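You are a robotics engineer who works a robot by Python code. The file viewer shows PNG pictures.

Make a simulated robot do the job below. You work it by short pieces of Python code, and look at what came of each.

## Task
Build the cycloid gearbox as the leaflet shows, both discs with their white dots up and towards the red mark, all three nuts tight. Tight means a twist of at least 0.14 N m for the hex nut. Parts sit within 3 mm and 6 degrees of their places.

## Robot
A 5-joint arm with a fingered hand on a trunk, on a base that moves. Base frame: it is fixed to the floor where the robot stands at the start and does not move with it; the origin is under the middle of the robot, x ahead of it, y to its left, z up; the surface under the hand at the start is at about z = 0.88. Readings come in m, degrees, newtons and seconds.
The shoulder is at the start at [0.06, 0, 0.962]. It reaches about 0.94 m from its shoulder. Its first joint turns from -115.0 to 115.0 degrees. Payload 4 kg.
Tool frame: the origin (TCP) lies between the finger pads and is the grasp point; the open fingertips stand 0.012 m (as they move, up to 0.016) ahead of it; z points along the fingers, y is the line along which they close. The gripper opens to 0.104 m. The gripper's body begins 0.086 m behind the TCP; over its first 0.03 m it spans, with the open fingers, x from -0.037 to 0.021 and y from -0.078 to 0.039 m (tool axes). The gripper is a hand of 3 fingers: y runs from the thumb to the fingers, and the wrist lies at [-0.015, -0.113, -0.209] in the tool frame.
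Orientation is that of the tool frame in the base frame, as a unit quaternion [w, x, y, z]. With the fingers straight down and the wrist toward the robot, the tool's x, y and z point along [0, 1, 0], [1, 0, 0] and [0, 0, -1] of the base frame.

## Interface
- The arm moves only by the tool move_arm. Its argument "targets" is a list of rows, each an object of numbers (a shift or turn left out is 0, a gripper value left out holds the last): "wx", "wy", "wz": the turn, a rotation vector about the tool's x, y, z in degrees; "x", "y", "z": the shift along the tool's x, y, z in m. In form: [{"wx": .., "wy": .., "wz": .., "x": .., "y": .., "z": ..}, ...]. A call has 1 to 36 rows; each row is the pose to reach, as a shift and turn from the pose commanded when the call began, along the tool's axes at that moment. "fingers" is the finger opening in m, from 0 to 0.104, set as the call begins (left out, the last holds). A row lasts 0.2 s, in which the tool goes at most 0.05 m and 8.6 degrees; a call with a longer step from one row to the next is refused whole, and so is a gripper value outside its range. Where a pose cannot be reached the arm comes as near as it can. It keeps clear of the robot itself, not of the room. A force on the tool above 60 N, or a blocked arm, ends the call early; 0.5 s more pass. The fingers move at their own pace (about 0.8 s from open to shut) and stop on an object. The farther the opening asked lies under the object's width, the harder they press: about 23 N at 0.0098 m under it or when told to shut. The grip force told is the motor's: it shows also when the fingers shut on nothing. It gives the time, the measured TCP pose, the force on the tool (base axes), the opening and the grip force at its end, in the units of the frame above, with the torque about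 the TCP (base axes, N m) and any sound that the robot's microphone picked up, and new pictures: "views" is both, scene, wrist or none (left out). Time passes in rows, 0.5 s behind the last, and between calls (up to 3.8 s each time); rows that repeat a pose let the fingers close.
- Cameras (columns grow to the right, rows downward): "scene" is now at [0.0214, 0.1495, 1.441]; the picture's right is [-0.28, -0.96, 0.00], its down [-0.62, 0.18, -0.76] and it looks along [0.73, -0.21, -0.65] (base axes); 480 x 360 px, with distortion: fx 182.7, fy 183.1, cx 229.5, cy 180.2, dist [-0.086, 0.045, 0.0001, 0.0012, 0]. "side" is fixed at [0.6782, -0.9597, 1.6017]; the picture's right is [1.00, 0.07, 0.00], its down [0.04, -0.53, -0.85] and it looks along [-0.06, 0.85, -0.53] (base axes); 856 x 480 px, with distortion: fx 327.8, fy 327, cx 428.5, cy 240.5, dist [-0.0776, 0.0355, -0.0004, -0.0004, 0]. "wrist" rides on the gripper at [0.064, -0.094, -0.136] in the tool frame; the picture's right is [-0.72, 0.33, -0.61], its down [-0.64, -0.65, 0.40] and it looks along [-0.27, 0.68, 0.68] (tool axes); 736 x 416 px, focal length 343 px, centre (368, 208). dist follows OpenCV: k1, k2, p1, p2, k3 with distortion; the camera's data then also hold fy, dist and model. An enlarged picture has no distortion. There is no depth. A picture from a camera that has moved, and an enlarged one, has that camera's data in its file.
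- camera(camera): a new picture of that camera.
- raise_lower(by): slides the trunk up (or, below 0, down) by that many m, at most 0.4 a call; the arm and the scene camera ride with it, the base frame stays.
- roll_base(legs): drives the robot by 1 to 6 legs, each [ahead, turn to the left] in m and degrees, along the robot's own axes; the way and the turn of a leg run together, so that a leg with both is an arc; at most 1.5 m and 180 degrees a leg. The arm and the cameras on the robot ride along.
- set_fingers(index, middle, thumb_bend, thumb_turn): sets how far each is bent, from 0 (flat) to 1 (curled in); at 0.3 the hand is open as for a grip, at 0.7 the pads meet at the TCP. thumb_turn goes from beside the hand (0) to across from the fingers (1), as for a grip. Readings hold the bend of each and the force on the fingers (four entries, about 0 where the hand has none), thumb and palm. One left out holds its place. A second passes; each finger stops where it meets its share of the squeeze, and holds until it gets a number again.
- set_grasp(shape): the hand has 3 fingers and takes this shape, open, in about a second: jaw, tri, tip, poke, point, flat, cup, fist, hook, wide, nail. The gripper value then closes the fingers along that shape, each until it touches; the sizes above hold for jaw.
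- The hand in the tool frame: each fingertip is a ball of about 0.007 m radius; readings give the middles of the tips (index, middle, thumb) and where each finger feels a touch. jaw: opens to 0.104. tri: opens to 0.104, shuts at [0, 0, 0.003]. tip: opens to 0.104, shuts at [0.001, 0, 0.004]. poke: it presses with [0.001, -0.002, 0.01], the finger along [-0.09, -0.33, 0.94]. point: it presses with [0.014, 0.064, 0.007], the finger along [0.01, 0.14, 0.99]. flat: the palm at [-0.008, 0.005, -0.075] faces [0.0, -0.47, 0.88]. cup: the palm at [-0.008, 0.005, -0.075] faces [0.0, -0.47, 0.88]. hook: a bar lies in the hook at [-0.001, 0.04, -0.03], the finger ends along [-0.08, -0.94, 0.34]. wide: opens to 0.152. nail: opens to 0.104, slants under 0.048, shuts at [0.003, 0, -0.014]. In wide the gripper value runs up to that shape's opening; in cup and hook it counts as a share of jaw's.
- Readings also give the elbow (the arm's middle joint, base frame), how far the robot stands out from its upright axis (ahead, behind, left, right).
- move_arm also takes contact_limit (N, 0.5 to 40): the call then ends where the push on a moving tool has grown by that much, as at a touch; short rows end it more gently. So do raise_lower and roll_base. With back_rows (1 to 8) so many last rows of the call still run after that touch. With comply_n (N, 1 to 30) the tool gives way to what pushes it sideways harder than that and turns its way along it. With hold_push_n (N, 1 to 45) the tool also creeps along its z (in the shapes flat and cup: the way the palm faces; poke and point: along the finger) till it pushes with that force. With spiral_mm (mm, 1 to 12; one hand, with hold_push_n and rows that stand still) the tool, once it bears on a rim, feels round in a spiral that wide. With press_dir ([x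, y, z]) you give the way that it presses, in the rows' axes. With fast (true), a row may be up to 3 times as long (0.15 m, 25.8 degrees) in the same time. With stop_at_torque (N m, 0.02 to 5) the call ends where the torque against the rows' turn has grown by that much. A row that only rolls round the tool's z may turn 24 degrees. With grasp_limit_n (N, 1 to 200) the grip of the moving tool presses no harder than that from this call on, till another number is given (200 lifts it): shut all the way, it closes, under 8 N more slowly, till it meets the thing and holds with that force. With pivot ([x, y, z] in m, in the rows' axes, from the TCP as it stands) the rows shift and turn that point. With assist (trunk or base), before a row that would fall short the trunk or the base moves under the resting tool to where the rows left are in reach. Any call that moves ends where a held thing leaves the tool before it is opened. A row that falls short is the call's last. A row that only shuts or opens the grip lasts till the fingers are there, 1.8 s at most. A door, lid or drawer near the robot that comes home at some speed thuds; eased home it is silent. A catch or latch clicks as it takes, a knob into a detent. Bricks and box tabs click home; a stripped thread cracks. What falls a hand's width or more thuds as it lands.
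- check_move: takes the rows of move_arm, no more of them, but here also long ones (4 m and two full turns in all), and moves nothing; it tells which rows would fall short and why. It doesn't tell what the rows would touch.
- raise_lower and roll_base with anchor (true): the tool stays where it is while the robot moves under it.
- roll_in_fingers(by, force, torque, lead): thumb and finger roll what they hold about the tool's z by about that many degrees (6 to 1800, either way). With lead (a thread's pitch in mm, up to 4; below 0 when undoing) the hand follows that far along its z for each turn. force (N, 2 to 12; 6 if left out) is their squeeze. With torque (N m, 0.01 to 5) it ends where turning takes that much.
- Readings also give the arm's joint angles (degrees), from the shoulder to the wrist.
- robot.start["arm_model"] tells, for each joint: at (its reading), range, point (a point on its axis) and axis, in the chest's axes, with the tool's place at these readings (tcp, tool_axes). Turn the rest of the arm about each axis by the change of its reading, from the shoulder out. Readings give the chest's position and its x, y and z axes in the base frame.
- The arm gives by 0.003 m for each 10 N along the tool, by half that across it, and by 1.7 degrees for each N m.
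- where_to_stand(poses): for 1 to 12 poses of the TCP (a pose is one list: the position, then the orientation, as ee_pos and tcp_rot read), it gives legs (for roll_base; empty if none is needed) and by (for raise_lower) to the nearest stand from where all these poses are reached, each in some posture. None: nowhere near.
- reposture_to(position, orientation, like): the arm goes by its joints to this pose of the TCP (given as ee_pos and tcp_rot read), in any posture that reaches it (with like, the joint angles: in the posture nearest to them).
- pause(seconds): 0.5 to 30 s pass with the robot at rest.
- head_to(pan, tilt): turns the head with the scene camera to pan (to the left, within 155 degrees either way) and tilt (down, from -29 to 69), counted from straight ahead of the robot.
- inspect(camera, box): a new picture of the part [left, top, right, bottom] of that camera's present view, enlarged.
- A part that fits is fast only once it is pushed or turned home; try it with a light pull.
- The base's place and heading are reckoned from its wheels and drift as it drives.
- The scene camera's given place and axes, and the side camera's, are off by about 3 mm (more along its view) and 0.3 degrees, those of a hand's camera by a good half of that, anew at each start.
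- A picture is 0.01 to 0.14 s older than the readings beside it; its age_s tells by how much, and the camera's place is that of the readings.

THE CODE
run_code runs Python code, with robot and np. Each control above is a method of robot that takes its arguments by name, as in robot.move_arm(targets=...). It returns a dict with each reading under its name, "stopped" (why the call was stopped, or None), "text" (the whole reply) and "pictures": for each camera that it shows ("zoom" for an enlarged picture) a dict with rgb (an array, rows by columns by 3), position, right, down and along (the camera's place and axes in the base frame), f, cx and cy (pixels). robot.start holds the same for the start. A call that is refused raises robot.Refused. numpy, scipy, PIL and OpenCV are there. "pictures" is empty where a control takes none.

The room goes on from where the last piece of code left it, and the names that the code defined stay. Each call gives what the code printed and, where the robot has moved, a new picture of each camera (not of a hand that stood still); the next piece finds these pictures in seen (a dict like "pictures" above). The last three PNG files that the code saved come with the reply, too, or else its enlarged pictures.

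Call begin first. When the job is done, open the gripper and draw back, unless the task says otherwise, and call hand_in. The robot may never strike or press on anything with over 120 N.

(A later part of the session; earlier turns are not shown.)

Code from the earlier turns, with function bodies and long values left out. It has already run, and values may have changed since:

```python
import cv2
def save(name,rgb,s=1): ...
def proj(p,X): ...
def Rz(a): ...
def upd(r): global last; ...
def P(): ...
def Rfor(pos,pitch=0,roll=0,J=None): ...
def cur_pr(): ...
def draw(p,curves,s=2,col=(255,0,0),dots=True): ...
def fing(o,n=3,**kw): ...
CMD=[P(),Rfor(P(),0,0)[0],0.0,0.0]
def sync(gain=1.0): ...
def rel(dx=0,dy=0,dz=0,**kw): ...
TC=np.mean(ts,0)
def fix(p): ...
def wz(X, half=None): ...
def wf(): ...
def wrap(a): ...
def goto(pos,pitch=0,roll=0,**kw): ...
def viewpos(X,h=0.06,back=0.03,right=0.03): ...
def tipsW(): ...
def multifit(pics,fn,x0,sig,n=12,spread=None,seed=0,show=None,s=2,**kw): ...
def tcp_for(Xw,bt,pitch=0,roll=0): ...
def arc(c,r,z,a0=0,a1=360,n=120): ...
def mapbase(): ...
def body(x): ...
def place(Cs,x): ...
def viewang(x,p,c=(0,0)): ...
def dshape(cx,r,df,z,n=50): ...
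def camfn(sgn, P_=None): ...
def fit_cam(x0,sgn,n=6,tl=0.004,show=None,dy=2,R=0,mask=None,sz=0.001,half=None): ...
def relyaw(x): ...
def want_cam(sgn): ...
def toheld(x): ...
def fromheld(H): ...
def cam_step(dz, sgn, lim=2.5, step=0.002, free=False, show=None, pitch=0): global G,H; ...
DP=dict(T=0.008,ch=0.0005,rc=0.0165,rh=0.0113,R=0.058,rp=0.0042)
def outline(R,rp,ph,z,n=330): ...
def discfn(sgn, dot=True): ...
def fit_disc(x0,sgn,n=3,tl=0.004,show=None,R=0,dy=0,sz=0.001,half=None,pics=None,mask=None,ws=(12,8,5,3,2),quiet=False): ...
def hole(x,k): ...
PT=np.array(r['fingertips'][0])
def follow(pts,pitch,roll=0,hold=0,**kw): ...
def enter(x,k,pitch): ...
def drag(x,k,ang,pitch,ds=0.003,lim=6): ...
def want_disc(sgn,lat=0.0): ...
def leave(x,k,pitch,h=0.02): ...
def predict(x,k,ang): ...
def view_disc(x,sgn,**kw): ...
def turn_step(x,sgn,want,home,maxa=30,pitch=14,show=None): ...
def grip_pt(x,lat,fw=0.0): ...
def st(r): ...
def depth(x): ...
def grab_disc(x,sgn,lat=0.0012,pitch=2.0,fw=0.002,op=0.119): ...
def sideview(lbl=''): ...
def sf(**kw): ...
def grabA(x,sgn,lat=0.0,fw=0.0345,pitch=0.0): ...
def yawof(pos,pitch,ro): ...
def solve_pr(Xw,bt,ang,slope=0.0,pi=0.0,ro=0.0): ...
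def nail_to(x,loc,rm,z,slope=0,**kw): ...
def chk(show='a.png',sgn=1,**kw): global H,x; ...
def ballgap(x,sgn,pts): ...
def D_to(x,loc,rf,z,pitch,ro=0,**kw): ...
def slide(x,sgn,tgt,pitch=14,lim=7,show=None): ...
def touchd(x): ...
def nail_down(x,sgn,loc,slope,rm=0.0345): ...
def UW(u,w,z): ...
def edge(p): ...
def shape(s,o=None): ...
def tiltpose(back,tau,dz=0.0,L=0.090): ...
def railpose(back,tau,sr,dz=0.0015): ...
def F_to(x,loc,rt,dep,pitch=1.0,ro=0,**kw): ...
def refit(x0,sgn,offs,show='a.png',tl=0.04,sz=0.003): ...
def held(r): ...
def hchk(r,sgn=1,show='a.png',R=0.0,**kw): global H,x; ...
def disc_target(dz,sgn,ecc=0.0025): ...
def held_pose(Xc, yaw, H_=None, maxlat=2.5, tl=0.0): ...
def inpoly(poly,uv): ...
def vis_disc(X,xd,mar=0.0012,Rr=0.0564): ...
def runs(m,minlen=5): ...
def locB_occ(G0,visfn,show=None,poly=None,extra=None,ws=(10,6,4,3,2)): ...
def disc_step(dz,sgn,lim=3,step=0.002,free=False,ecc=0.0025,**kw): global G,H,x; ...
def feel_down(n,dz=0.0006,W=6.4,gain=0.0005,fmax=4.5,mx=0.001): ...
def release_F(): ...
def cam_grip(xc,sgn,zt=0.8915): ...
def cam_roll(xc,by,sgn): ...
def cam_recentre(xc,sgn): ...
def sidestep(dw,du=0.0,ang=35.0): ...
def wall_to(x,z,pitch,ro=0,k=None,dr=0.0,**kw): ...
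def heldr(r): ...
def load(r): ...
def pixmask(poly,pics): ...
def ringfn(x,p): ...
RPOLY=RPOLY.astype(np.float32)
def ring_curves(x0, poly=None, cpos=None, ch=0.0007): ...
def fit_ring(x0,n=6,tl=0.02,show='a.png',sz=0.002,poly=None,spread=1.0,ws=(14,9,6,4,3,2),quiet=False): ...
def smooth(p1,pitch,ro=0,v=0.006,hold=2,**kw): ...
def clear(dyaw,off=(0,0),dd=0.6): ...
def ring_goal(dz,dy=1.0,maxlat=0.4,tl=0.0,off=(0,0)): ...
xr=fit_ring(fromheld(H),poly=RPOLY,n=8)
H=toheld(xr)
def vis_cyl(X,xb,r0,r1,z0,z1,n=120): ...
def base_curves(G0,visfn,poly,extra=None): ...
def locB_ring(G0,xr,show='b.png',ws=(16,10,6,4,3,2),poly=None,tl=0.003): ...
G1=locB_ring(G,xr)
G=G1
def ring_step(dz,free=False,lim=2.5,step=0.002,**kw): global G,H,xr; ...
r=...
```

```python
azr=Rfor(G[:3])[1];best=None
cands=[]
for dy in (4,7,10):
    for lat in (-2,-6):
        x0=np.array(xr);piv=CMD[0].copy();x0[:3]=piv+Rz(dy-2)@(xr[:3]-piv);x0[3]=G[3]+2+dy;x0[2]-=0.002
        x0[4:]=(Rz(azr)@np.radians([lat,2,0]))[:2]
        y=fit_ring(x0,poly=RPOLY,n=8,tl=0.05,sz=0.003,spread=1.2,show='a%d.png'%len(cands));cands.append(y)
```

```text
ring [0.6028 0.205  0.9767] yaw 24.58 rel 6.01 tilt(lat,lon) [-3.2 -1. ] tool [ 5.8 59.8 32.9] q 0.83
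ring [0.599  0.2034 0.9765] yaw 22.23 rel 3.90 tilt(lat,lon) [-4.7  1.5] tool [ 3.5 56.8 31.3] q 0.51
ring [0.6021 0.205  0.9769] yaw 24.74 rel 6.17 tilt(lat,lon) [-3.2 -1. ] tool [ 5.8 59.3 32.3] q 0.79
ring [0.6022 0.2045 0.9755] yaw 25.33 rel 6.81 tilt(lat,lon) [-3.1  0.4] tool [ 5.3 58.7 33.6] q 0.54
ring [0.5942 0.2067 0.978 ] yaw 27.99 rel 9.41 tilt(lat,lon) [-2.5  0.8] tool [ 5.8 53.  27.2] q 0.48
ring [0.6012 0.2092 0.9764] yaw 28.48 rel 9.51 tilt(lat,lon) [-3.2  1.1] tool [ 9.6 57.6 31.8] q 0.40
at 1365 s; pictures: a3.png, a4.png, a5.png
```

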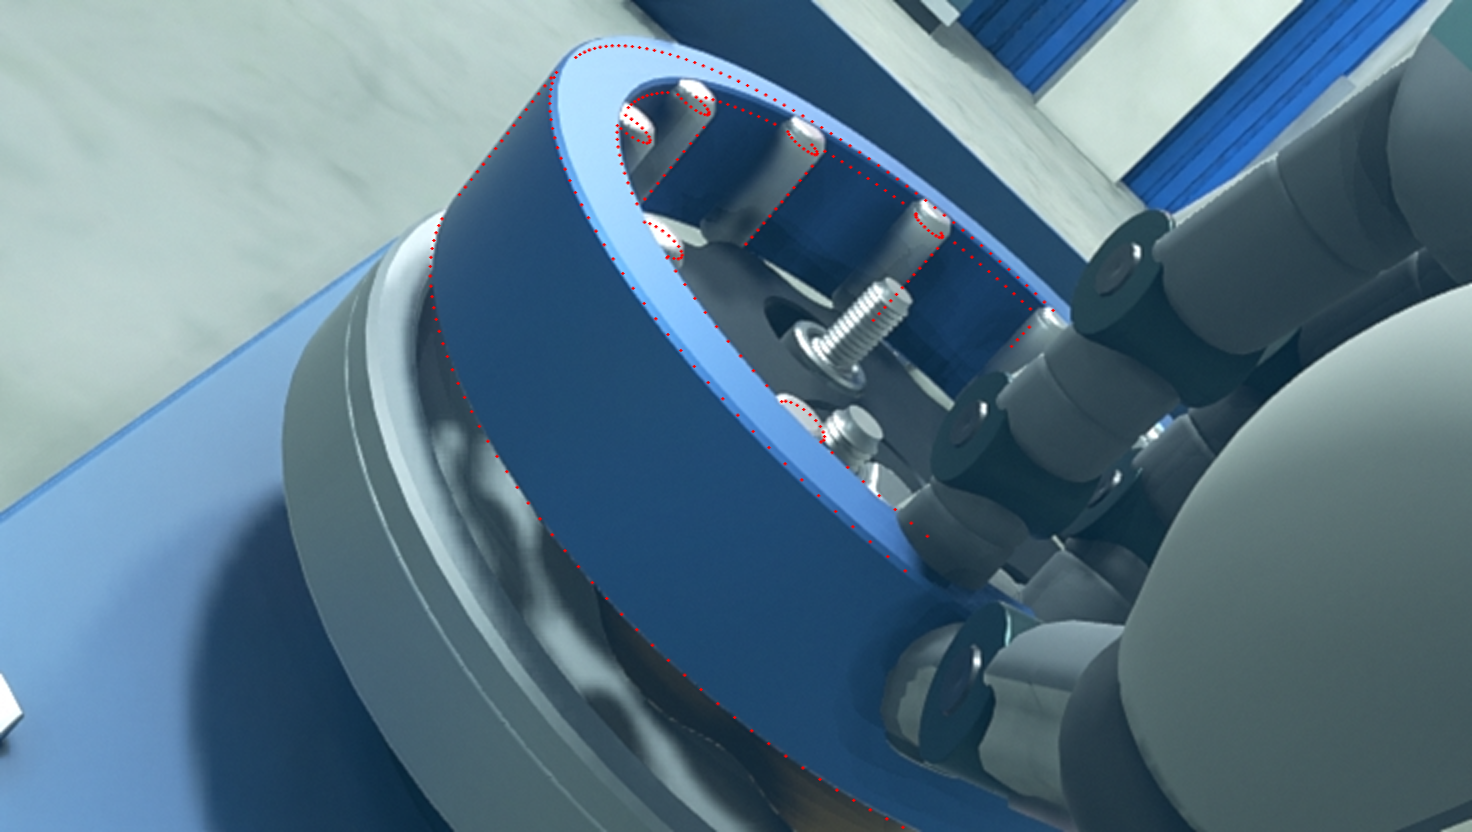

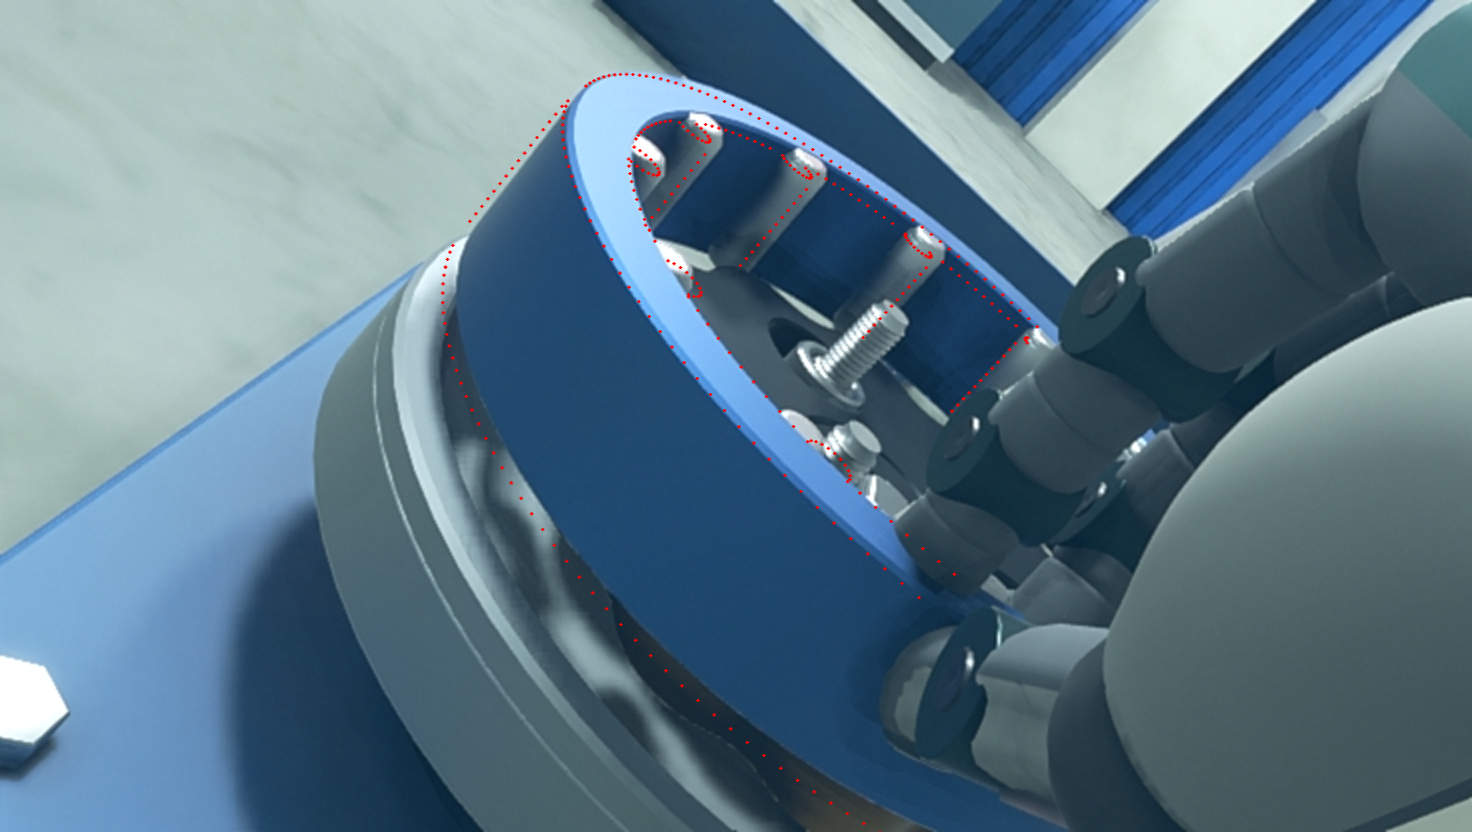

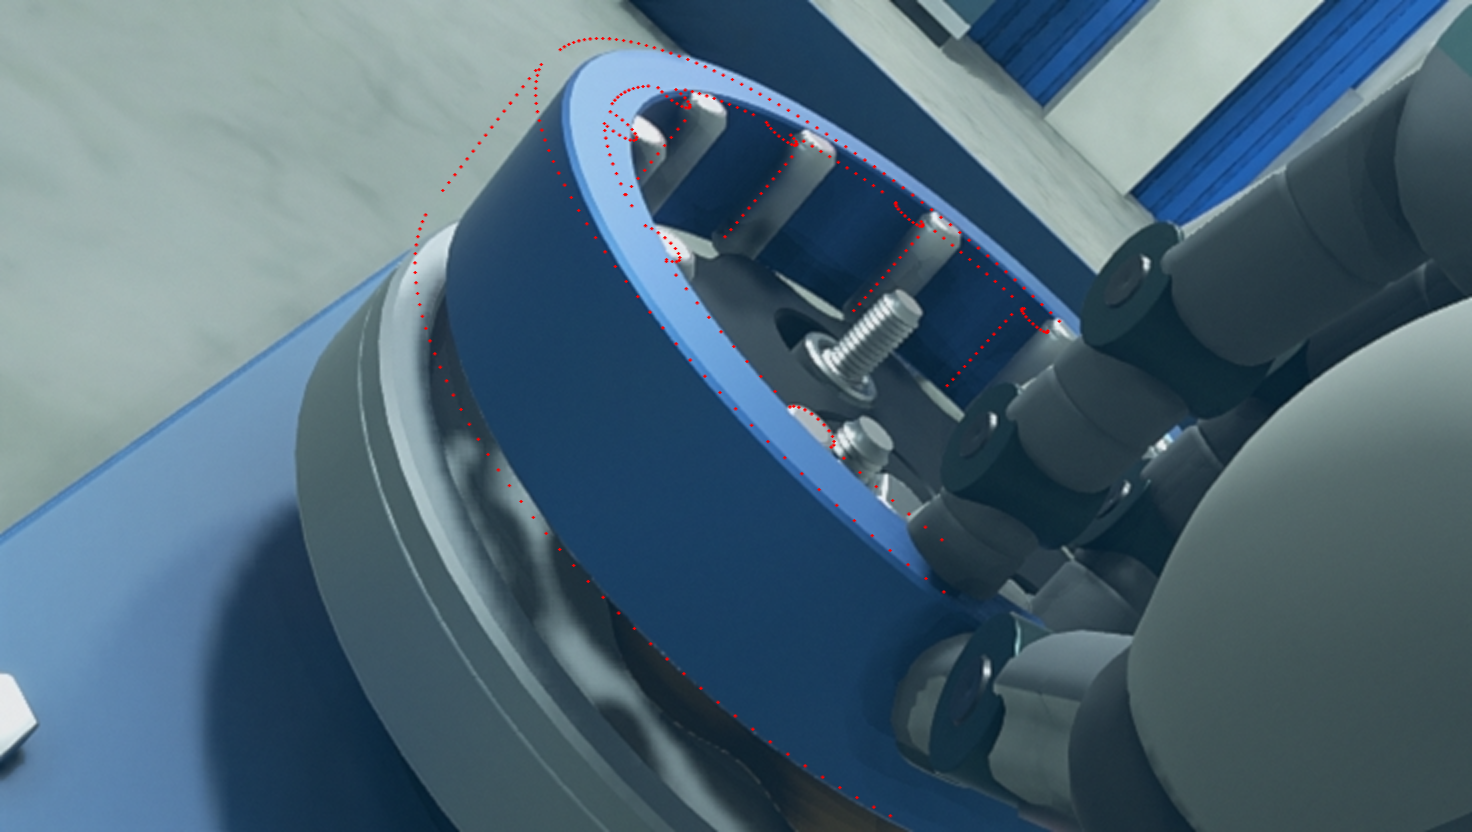

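```python
xr=fit_ring(cands[0],poly=RPOLY,n=8,tl=0.03,sz=0.002,spread=0.4);H=toheld(xr)
G=locB_ring(G,xr,ws=(10,6,4,3,2))
def ring_report(xr,G):
    R_,t_=body(xr);azr=Rfor(G[:3])[1]
    for nm,t in zip('IMT',tipsW()):
        l=R_.T@(t-t_);print(nm,'r %.1f ang %.1f depth %.1f'%(np.hypot(l[0],l[1])*1e3,(np.degrees(np.arctan2(l[1],l[0]))+15)%30-15,-l[2]*1e3),end=' | ')
    print()
    Os=[]
    for sgn in (-1,1):
        c=disc_target(0,sgn);Os.append((outline(DP['R'],DP['rp'],90*sgn,0,n=1500)@Rz(G[3]+150.6).T+c)[:,:2])
    for k in range(12):
        b=R_@(Rz(30*k)@[0.06,0,-0.028])+t_;a=wrap(xr[3]+30*k-azr)
        ds=[-cv2.pointPolygonTest((O*1e3).astype(np.float32),(float(b[0]*1e3),float(b[1]*1e3)),True)-4 for O in Os]
        print('pin at %4.0f  bottom z %.1f  gap black %.1f orange %.1f'%(a,(b[2]-G[2])*1e3,*ds))
    d=Rz(-azr)@(xr[:3]-G[:3]);print('  >>> off (far,left,up) mm',(d*1e3).round(2),'dyaw %.2f'%((xr[3]-G[3]+15)%30-15))
ring_report(xr,G);print(CMD[0],P(),CMD[2:],cur_pr())
```

```text
ring [0.6027 0.2049 0.9767] yaw 24.57 rel 6.00 tilt(lat,lon) [-3.2 -1. ] tool [ 5.8 59.7 32.8] q 0.81
base [ 0.6007  0.1976  0.9689 15.9133] tilt [0.02 0.01] q 0.94
I r 63.1 ang -8.4 depth 2.3 | M r 61.6 ang 9.9 depth 1.6 | T r 74.4 ang -0.7 depth 7.8 | 
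pin at   37  bottom z -21.3  gap black 2.4 orange 9.1
pin at   67  bottom z -22.8  gap black 3.6 orange 10.5
pin at   97  bottom z -23.7  gap black 4.6 orange 8.5
pin at  127  bottom z -23.5  gap black 5.3 orange 6.0
pin at  157  bottom z -22.5  gap black 4.9 orange 3.0
pin at -173  bottom z -20.9  gap black 2.0 orange -0.3
pin at -143  bottom z -19.1  gap black -0.3 orange -3.5
pin at -113  bottom z -17.5  gap black -1.5 orange -6.4
pin at  -83  bottom z -16.7  gap black -1.7 orange -7.5
pin at  -53  bottom z -16.8  gap black -1.1 orange -5.7
pin at  -23  bottom z -17.8  gap black -0.1 orange -1.5
pin at    7  bottom z -19.5  gap black 1.2 orange 3.7
  >>> off (far,left,up) mm [0.42 7.58 7.77] dyaw 8.65
[0.5349 0.2131 0.9736] [0.5347 0.2127 0.9717] [np.float64(31.39290938325495), np.float64(-0.669895745680995)] (np.float64(31.567966360862663), np.float64(-0.6421492910587407), np.float64(-12.154993440010655))
at 1365 s; pictures: a.png, b.png
```

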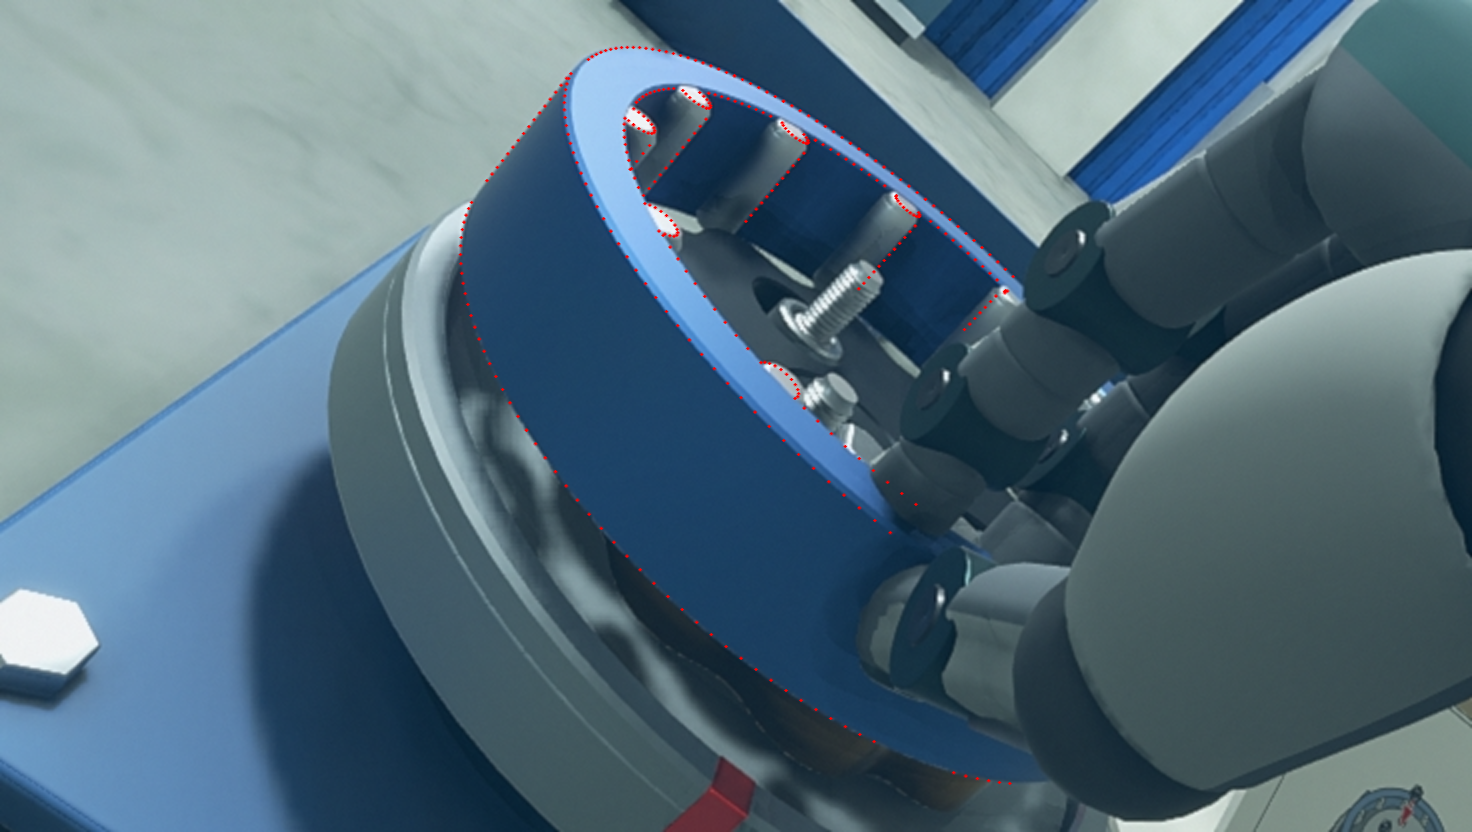

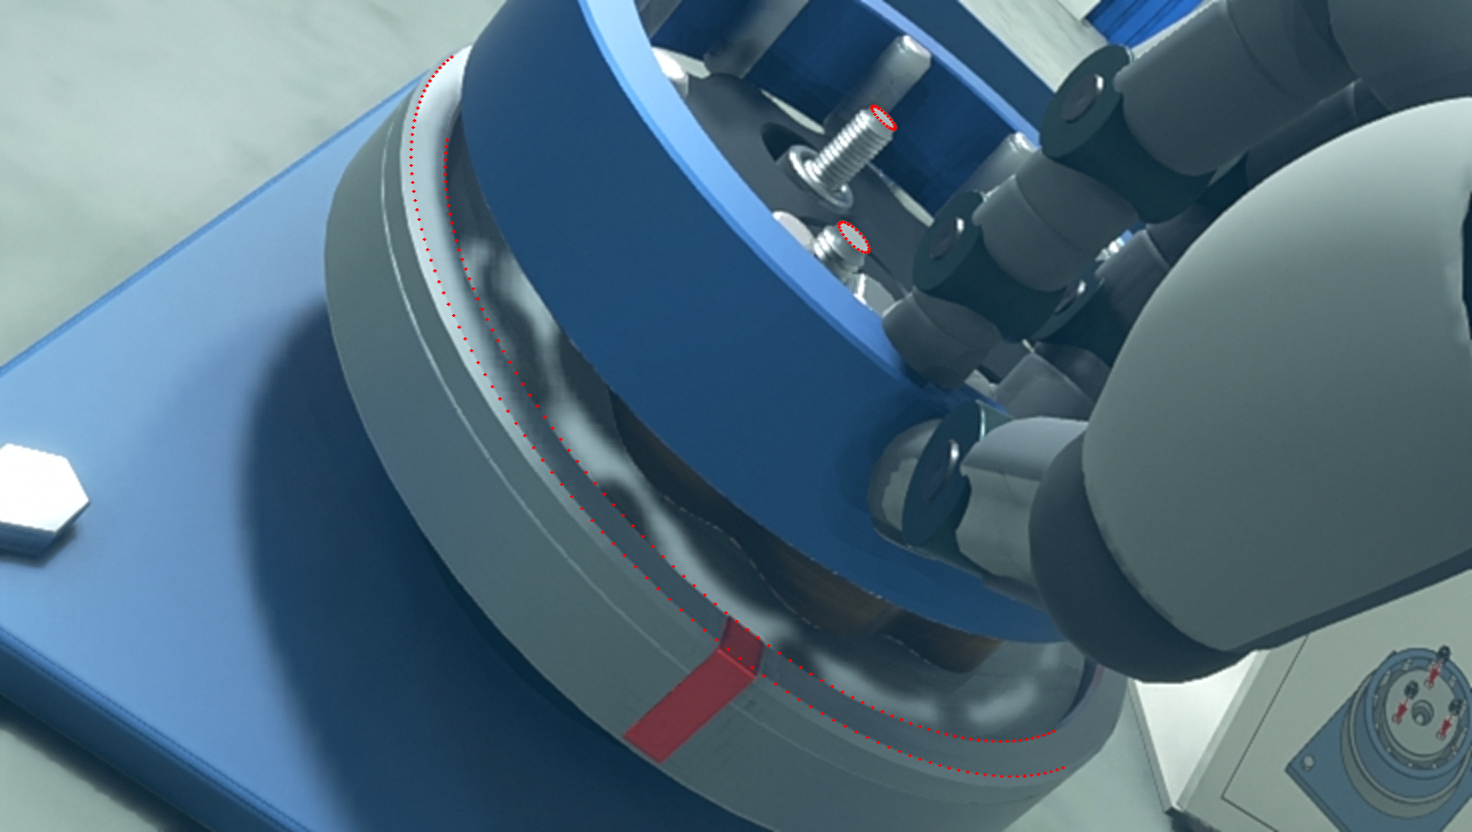

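```python
azr=Rfor(G[:3])[1];eL=Rz(azr)@[0,1,0];eF=Rz(azr)@[1,0,0]
r=goto(CMD[0]-0.003*eL,CMD[2],CMD[3],step=0.001,hold=2,gain=0,quiet=True);load(r)
for k in range(4):
    r=goto(CMD[0]+[0,0,-0.0025],CMD[2],CMD[3],step=0.001,hold=3,gain=0,quiet=True);load(r)
    if r['stopped'] or r['mean force'][2]>-0.5: break
xr=fit_ring(fromheld(H),poly=RPOLY,n=24,tl=0.05,sz=0.003,spread=1.3);H=toheld(xr)
G=locB_ring(G,xr,ws=(10,6,4,3,2));ring_report(xr,G);save('c.png',sideview(),2)
```

```text
pitch 31.7 z 0.9728 F [ 1.27 -0.02 -4.58] T [-0.022  0.241 -0.01 ] op 0.0014 gf 22.6 ff [14.1, 8.2, 0.0, 0.0, 21.2, 0.0]  
     tips [[0.008, 0.0041, 0.003], [-0.0103, 0.0071, 0.005], [-0.0025, -0.0075, 0.0021]] touch [[0.0078, 0.0038, 0.0022], [-0.0099, 0.0065, 0.0039], [-0.0002, -0.0083, 0.0073]]
pitch 31.3 z 0.9698 F [ 0.66  0.03 -4.07] T [0.011 0.136 0.01 ] op 0.002 gf 23.0 ff [11.2, 10.6, 0.0, 0.0, 18.9, 0.0]  
     tips [[0.0078, 0.0054, 0.0026], [-0.0079, 0.0085, 0.0039], [-0.0003, -0.007, 0.0008]] touch [[0.0083, 0.0038, 0.0044], [-0.0081, 0.0064, 0.0053], [0.0003, -0.0078, 0.0068]]
pitch 32.0 z 0.9712 F [-0.93  1.55  9.07] T [0.   0.   0.05] op 0.0012 gf 23.3 ff [12.0, 13.6, 0.1, 0.0, 21.2, 0.0]  
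     tips [[0.0067, 0.0031, 0.0026], [-0.0116, 0.0092, 0.005], [-0.0025, -0.003, -0.0003]] touch [[0.011, 0.0029, 0.0106], [-0.0154, 0.0075, 0.0119], [-0.0015, -0.0059, 0.0073]]
ring [0.6045 0.2012 0.9633] yaw 24.54 rel 6.29 tilt(lat,lon) [-2.6  1.4] tool [ 6.  57.5 41.2] q 0.75
base [ 0.6017  0.1966  0.9637 15.8981] tilt [0.19 0.22] q 0.89
I r 66.6 ang -7.1 depth -3.1 | M r 62.8 ang 9.8 depth -3.8 | T r 73.8 ang 0.1 depth -1.9 | 
pin at   37  bottom z -31.1  gap black 1.3 orange 8.5
pin at   67  bottom z -31.4  gap black 1.9 orange 8.3
pin at   97  bottom z -30.9  gap black 2.6 orange 6.5
pin at  127  bottom z -29.7  gap black 3.3 orange 4.2
pin at  157  bottom z -28.2  gap black 3.8 orange 1.6
pin at -173  bottom z -26.6  gap black 3.0 orange -1.1
pin at -143  bottom z -25.6  gap black 1.6 orange -3.5
pin at -113  bottom z -25.3  gap black 0.7 orange -5.2
pin at  -83  bottom z -25.8  gap black 0.2 orange -5.4
pin at  -53  bottom z -27.0  gap black 0.2 orange -3.6
pin at  -23  bottom z -28.5  gap black 0.4 orange -0.2
pin at    7  bottom z -30.1  gap black 0.8 orange 4.1
  >>> off (far,left,up) mm [ 1.72  5.15 -0.38] dyaw 8.64
at 1370 s; pictures: scene, wrist, side, a.png, b.png, c.png
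```

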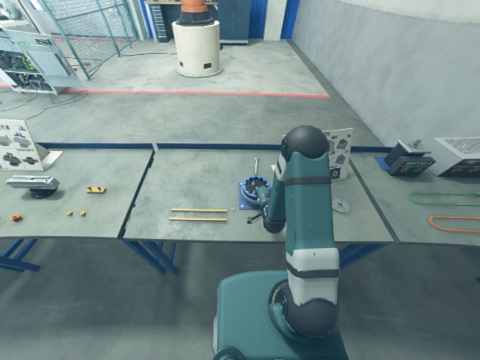

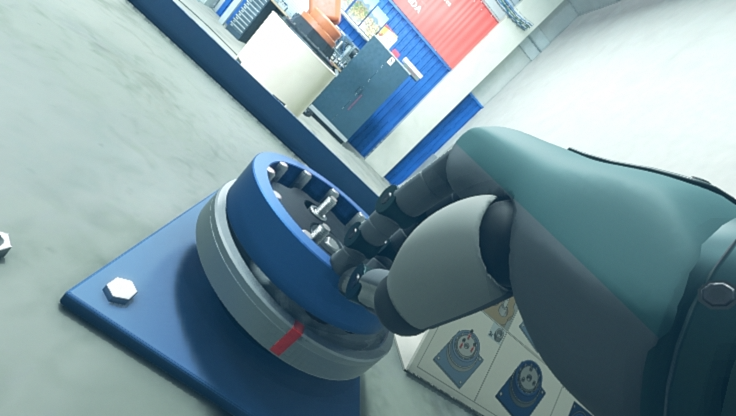

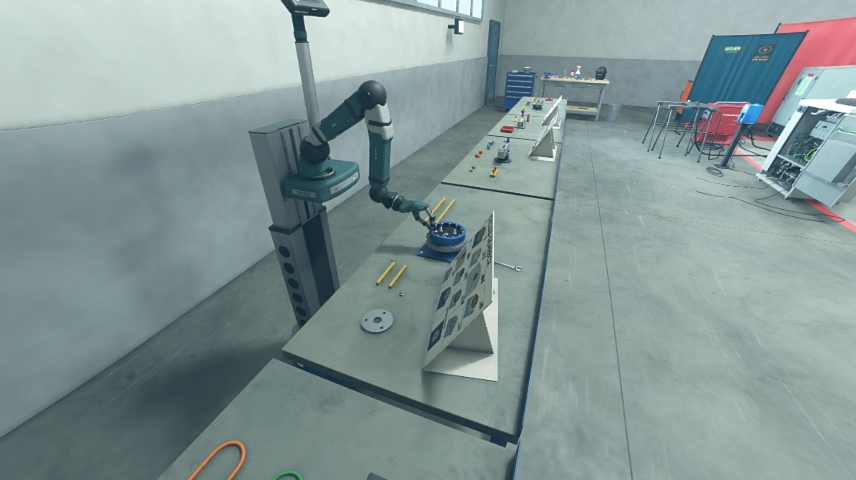

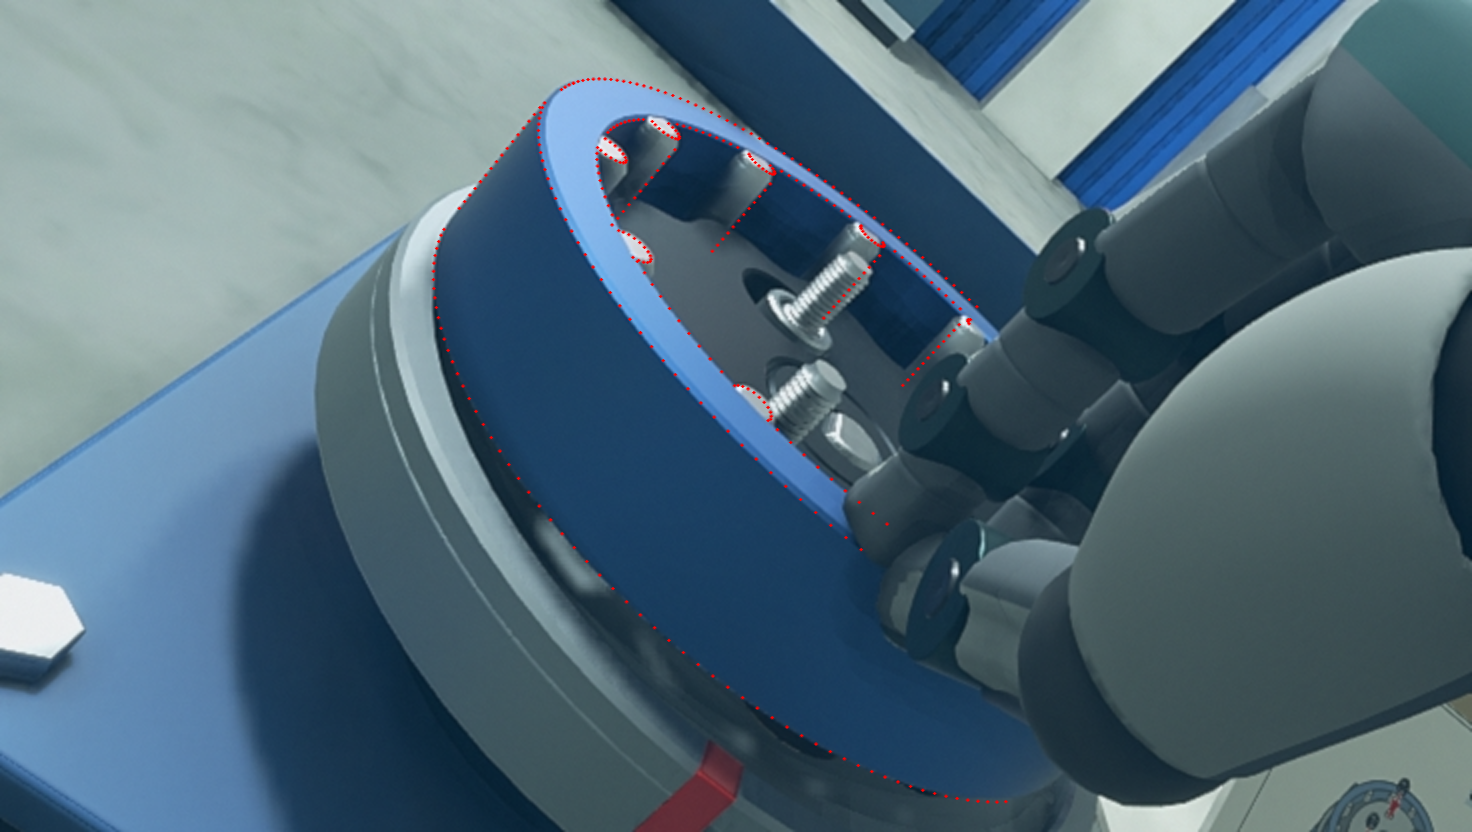

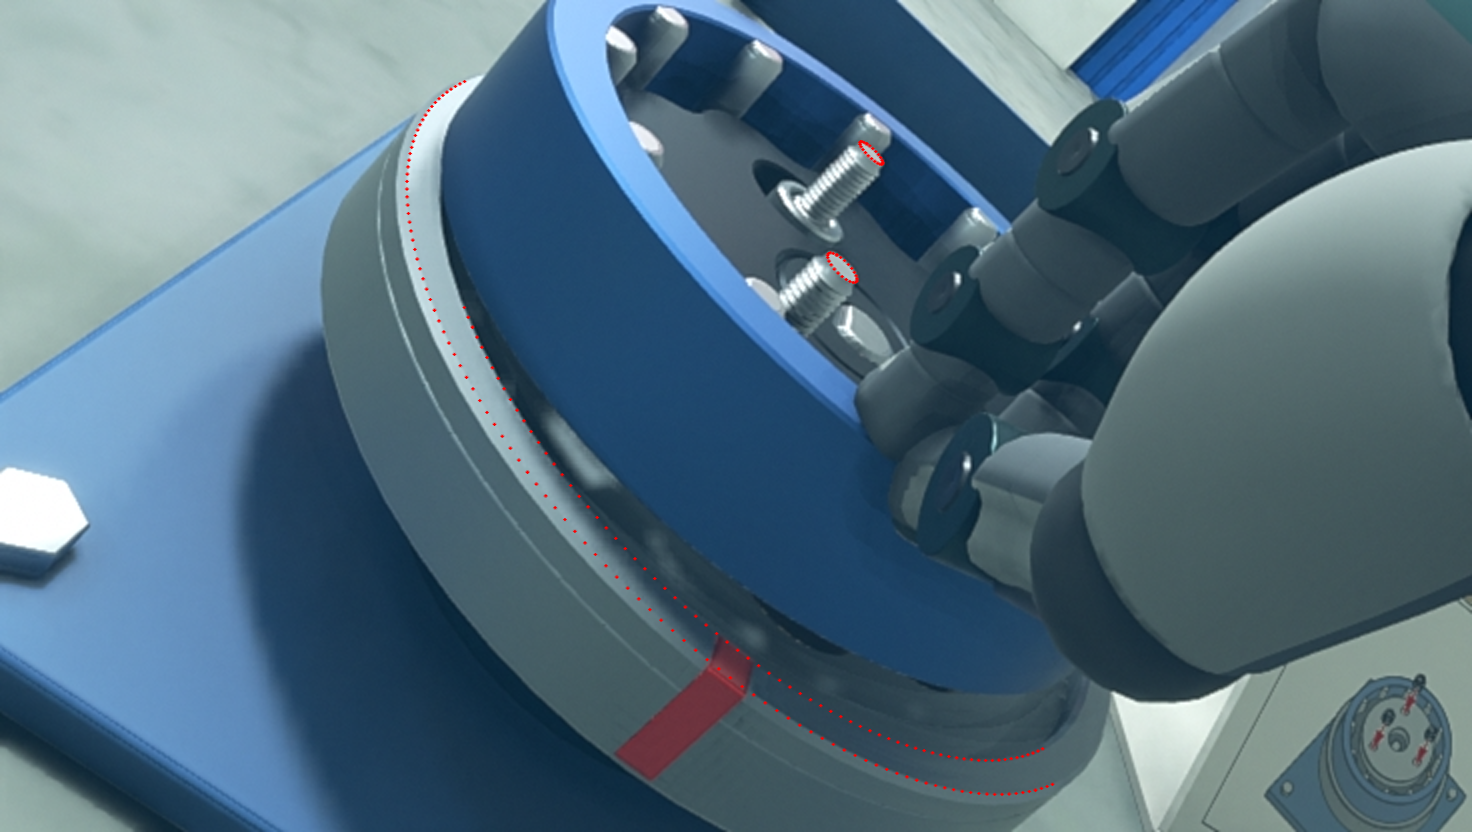

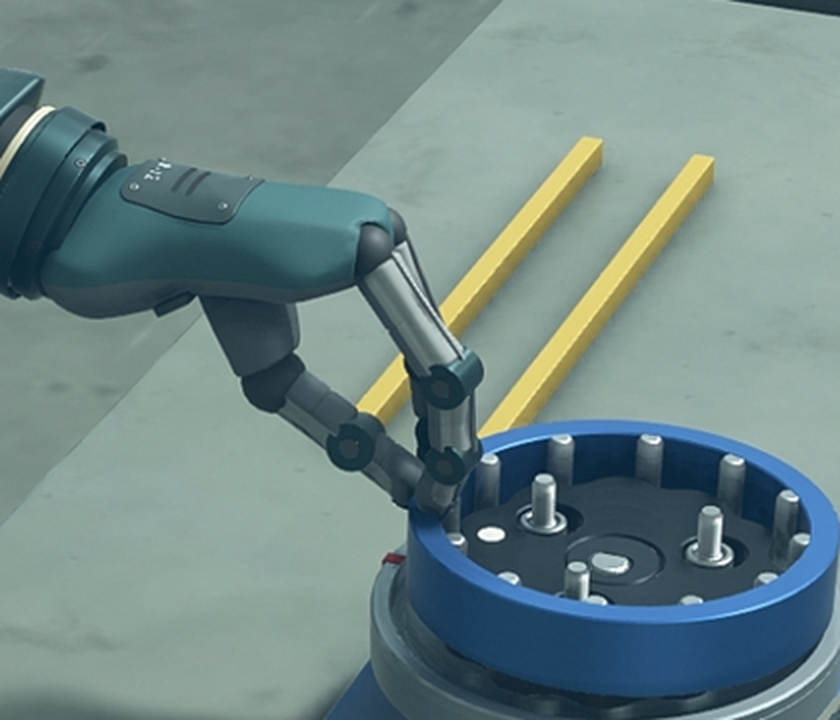

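```python
r=rel(dz=0.012,step=0.002,gain=0,quiet=True,hold=1);load(r)
r=fing(0.03,4)
r=rel(dz=0.05,step=0.01,gain=0,quiet=True);sync()
r=goto(viewpos(G[:3],0.10,0.04,0.05),0,step=0.015,astep=3,hold=3);sync()
def view_ring(x0,dys=(0,)):
    global G,xr
    G=locB_ring(G,x0,ws=(16,10,6,4,3,2),poly=RPOLY)
    return G
d0=xr[:3]-np.array([0.6017,0.1966,0.9637])
x0=np.array(xr);x0[:3]=np.array([0.599,0.196,0.966])+d0;G=np.r_[0.599,0.196,0.966,15.9]
xr=fit_ring(x0,poly=RPOLY,n=30,tl=0.03,sz=0.003,spread=2)
G=locB_ring(G,xr);ring_report(xr,G)
```

```text
pitch 31.8 z 0.9781 F [0.5  0.52 0.2 ] T [-0.003 -0.031  0.01 ] op 0.0 gf 22.9 ff [0.0, 0.0, 0.0, 0.1, 0.0, 0.0] stopped in row 7: the held thing left the tool; the commanded pose is now the measured one 
     tips [[0.0032, -0.0038, 0.0013], [-0.011, 0.0021, 0.0022], [-0.0032, 0.0026, -0.0014]] touch None
t 1377.7 pos [0.5546 0.1536 1.0642] pitch/roll/az -0.1 -0.2 -18.0 F [-0.35, -0.01, -0.24] op 0.0308 gf 0.0   
ring [0.6052 0.201  0.9666] yaw 25.80 rel 7.46 tilt(lat,lon) [-3.1  1.1] tool [60.9 33.7 97.4] q 0.71
base [ 0.5999  0.1964  0.9679 15.8404] tilt [-0.02 -0.06] q 0.82
I r 61.2 ang 4.2 depth -90.9 | M r 77.6 ang 6.8 depth -89.5 | T r 87.9 ang 5.1 depth -90.3 | 
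pin at   38  bottom z -32.1  gap black 3.5 orange 10.6
pin at   68  bottom z -32.6  gap black 3.3 orange 9.2
pin at   98  bottom z -32.3  gap black 3.0 orange 6.3
pin at  128  bottom z -31.1  gap black 2.5 orange 2.9
pin at  158  bottom z -29.4  gap black 1.8 orange -0.6
pin at -172  bottom z -27.7  gap black 0.8 orange -4.0
pin at -142  bottom z -26.4  gap black 0.6 orange -6.7
pin at -112  bottom z -25.8  gap black 1.3 orange -7.7
pin at  -82  bottom z -26.2  gap black 2.1 orange -6.2
pin at  -52  bottom z -27.4  gap black 2.7 orange -2.8
pin at  -22  bottom z -29.1  gap black 3.2 orange 1.6
pin at    8  bottom z -30.8  gap black 3.4 orange 6.3
  >>> off (far,left,up) mm [ 4.18  5.67 -1.28] dyaw 9.96
at 1378 s; pictures: scene, wrist, side, a.png, b.png
```

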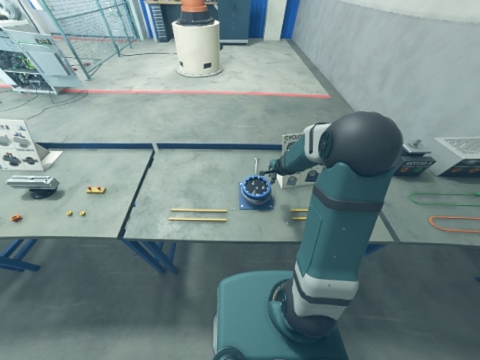

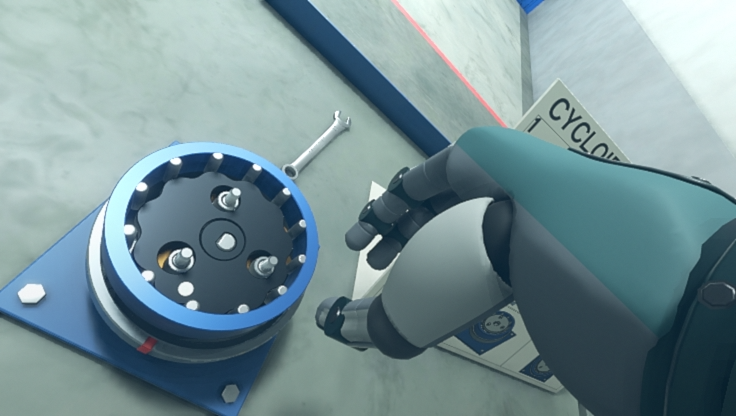

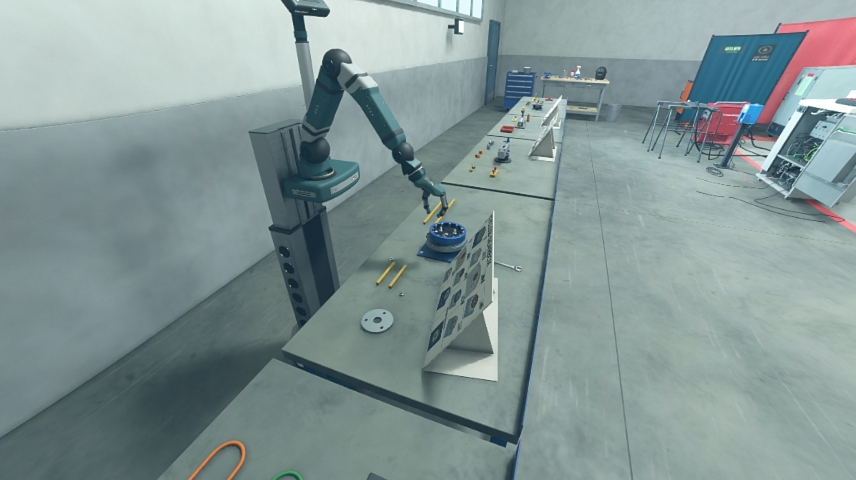

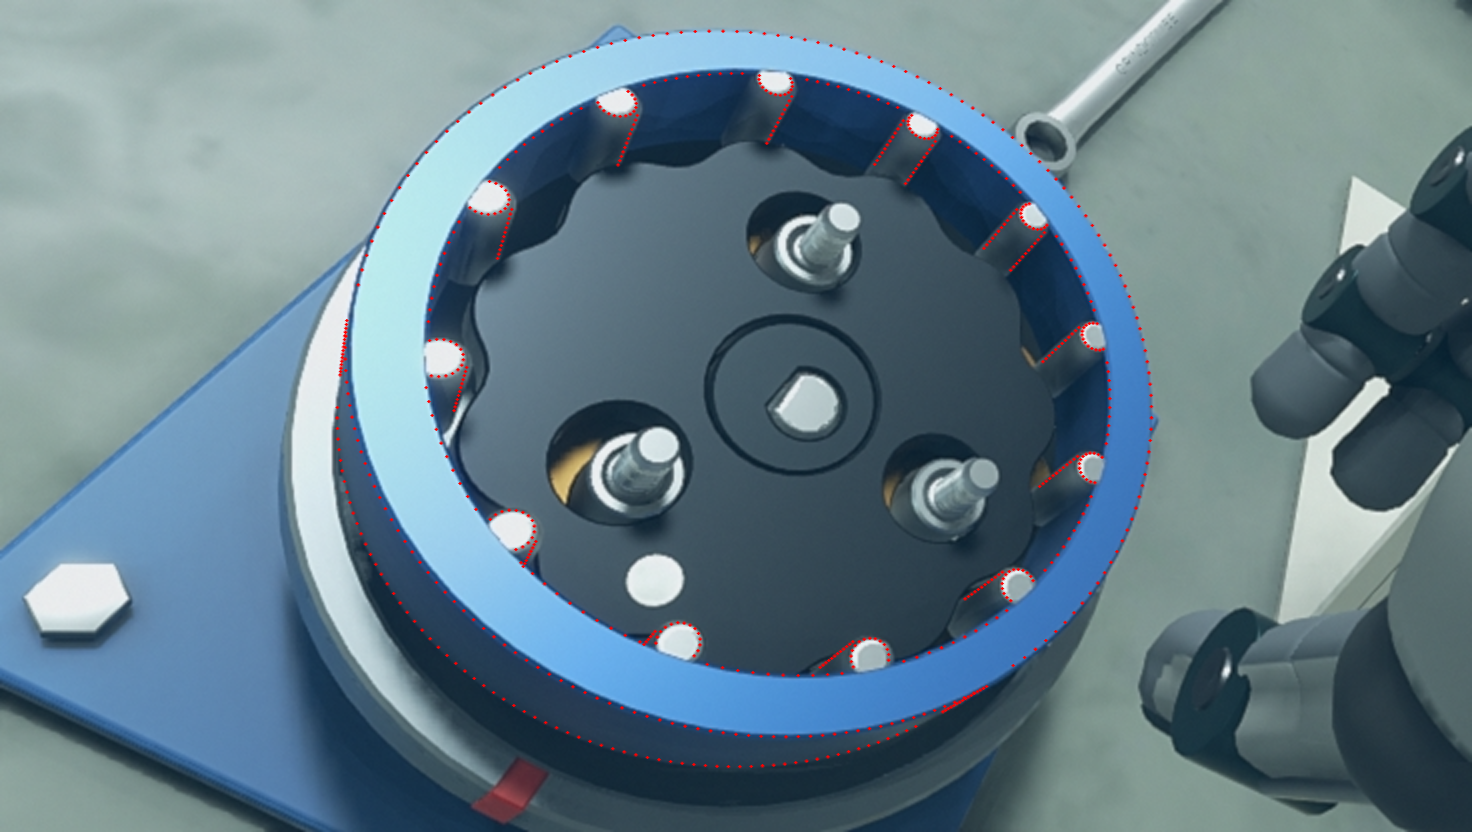

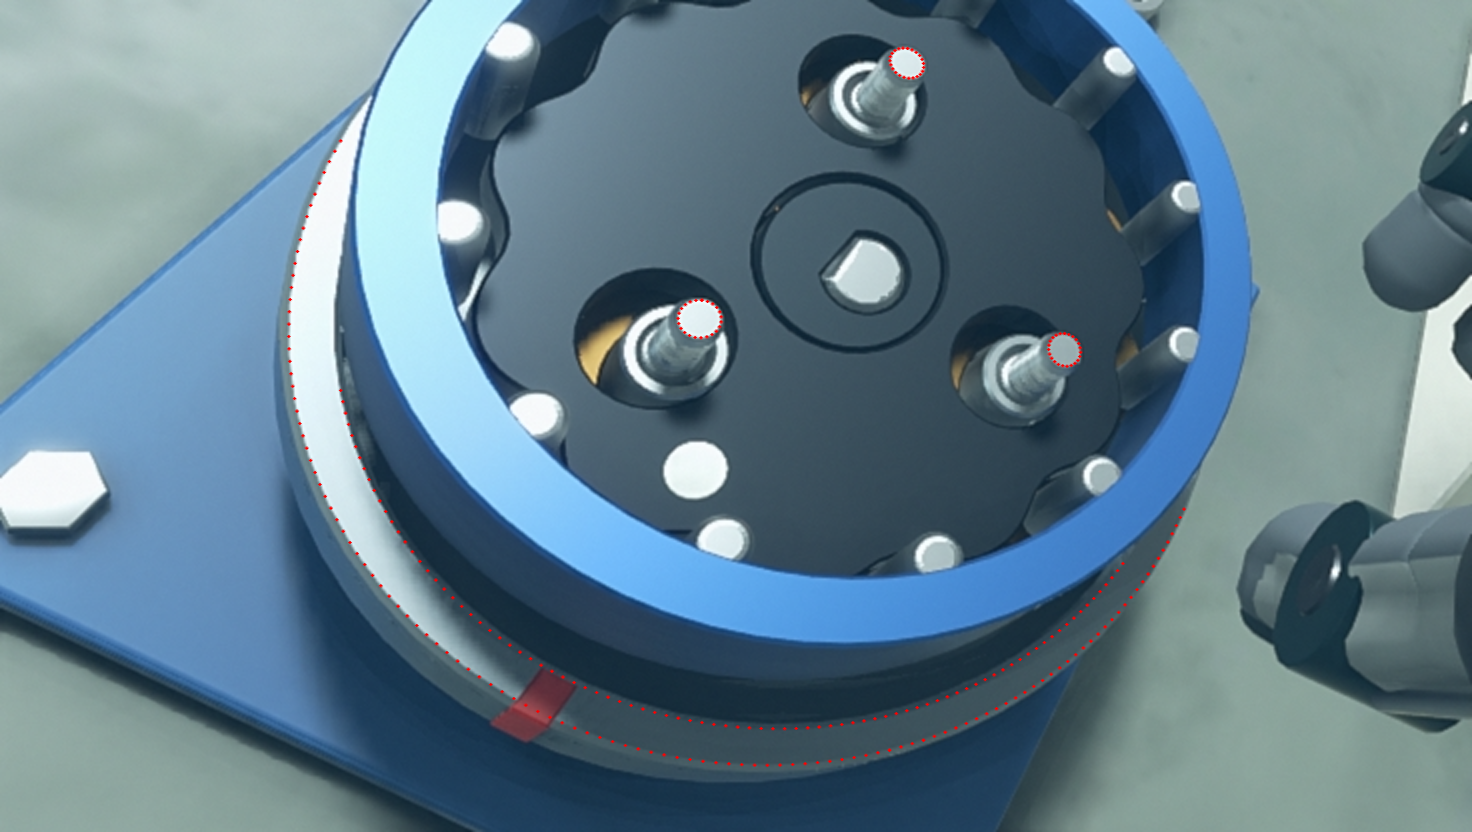

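```python
r=shape('poke')
PTb=np.array(r['fingertips'][0]);print(PTb,PT)
azr=Rfor(G[:3])[1]
def ring_pt(x,a_loc,rr,dep):
    R_,t_=body(x);return R_@(Rz(a_loc)@[rr,0,-dep])+t_
kp=int(np.round((azr-52-xr[3])/30));a_loc=30*kp
X=ring_pt(xr,a_loc+15,0.051,-0.022)
r=goto(tcp_for(X,PT,14),14,step=0.012,astep=3,hold=3,gain=0.5)
pf=wf();save('c.png',draw(pf,place(ring_curves(xr),xr),2))
```

```text
poke [[0.0022, 0.0004, 0.0031], [-0.0085, -0.0038, -0.0468], [0.0062, -0.0033, -0.0408]] [0.71, 0.93, 1.0, 1.0]
[0.0022 0.0004 0.0031] [0.0023 0.004  0.0043]
t 1382.8 pos [0.6339 0.1648 0.9922] pitch/roll/az 14.2 0.2 -14.6 F [0.17, -0.27, -0.09] op 0.0001 gf 0.1
at 1383 s; pictures: scene, wrist, side, c.png
```

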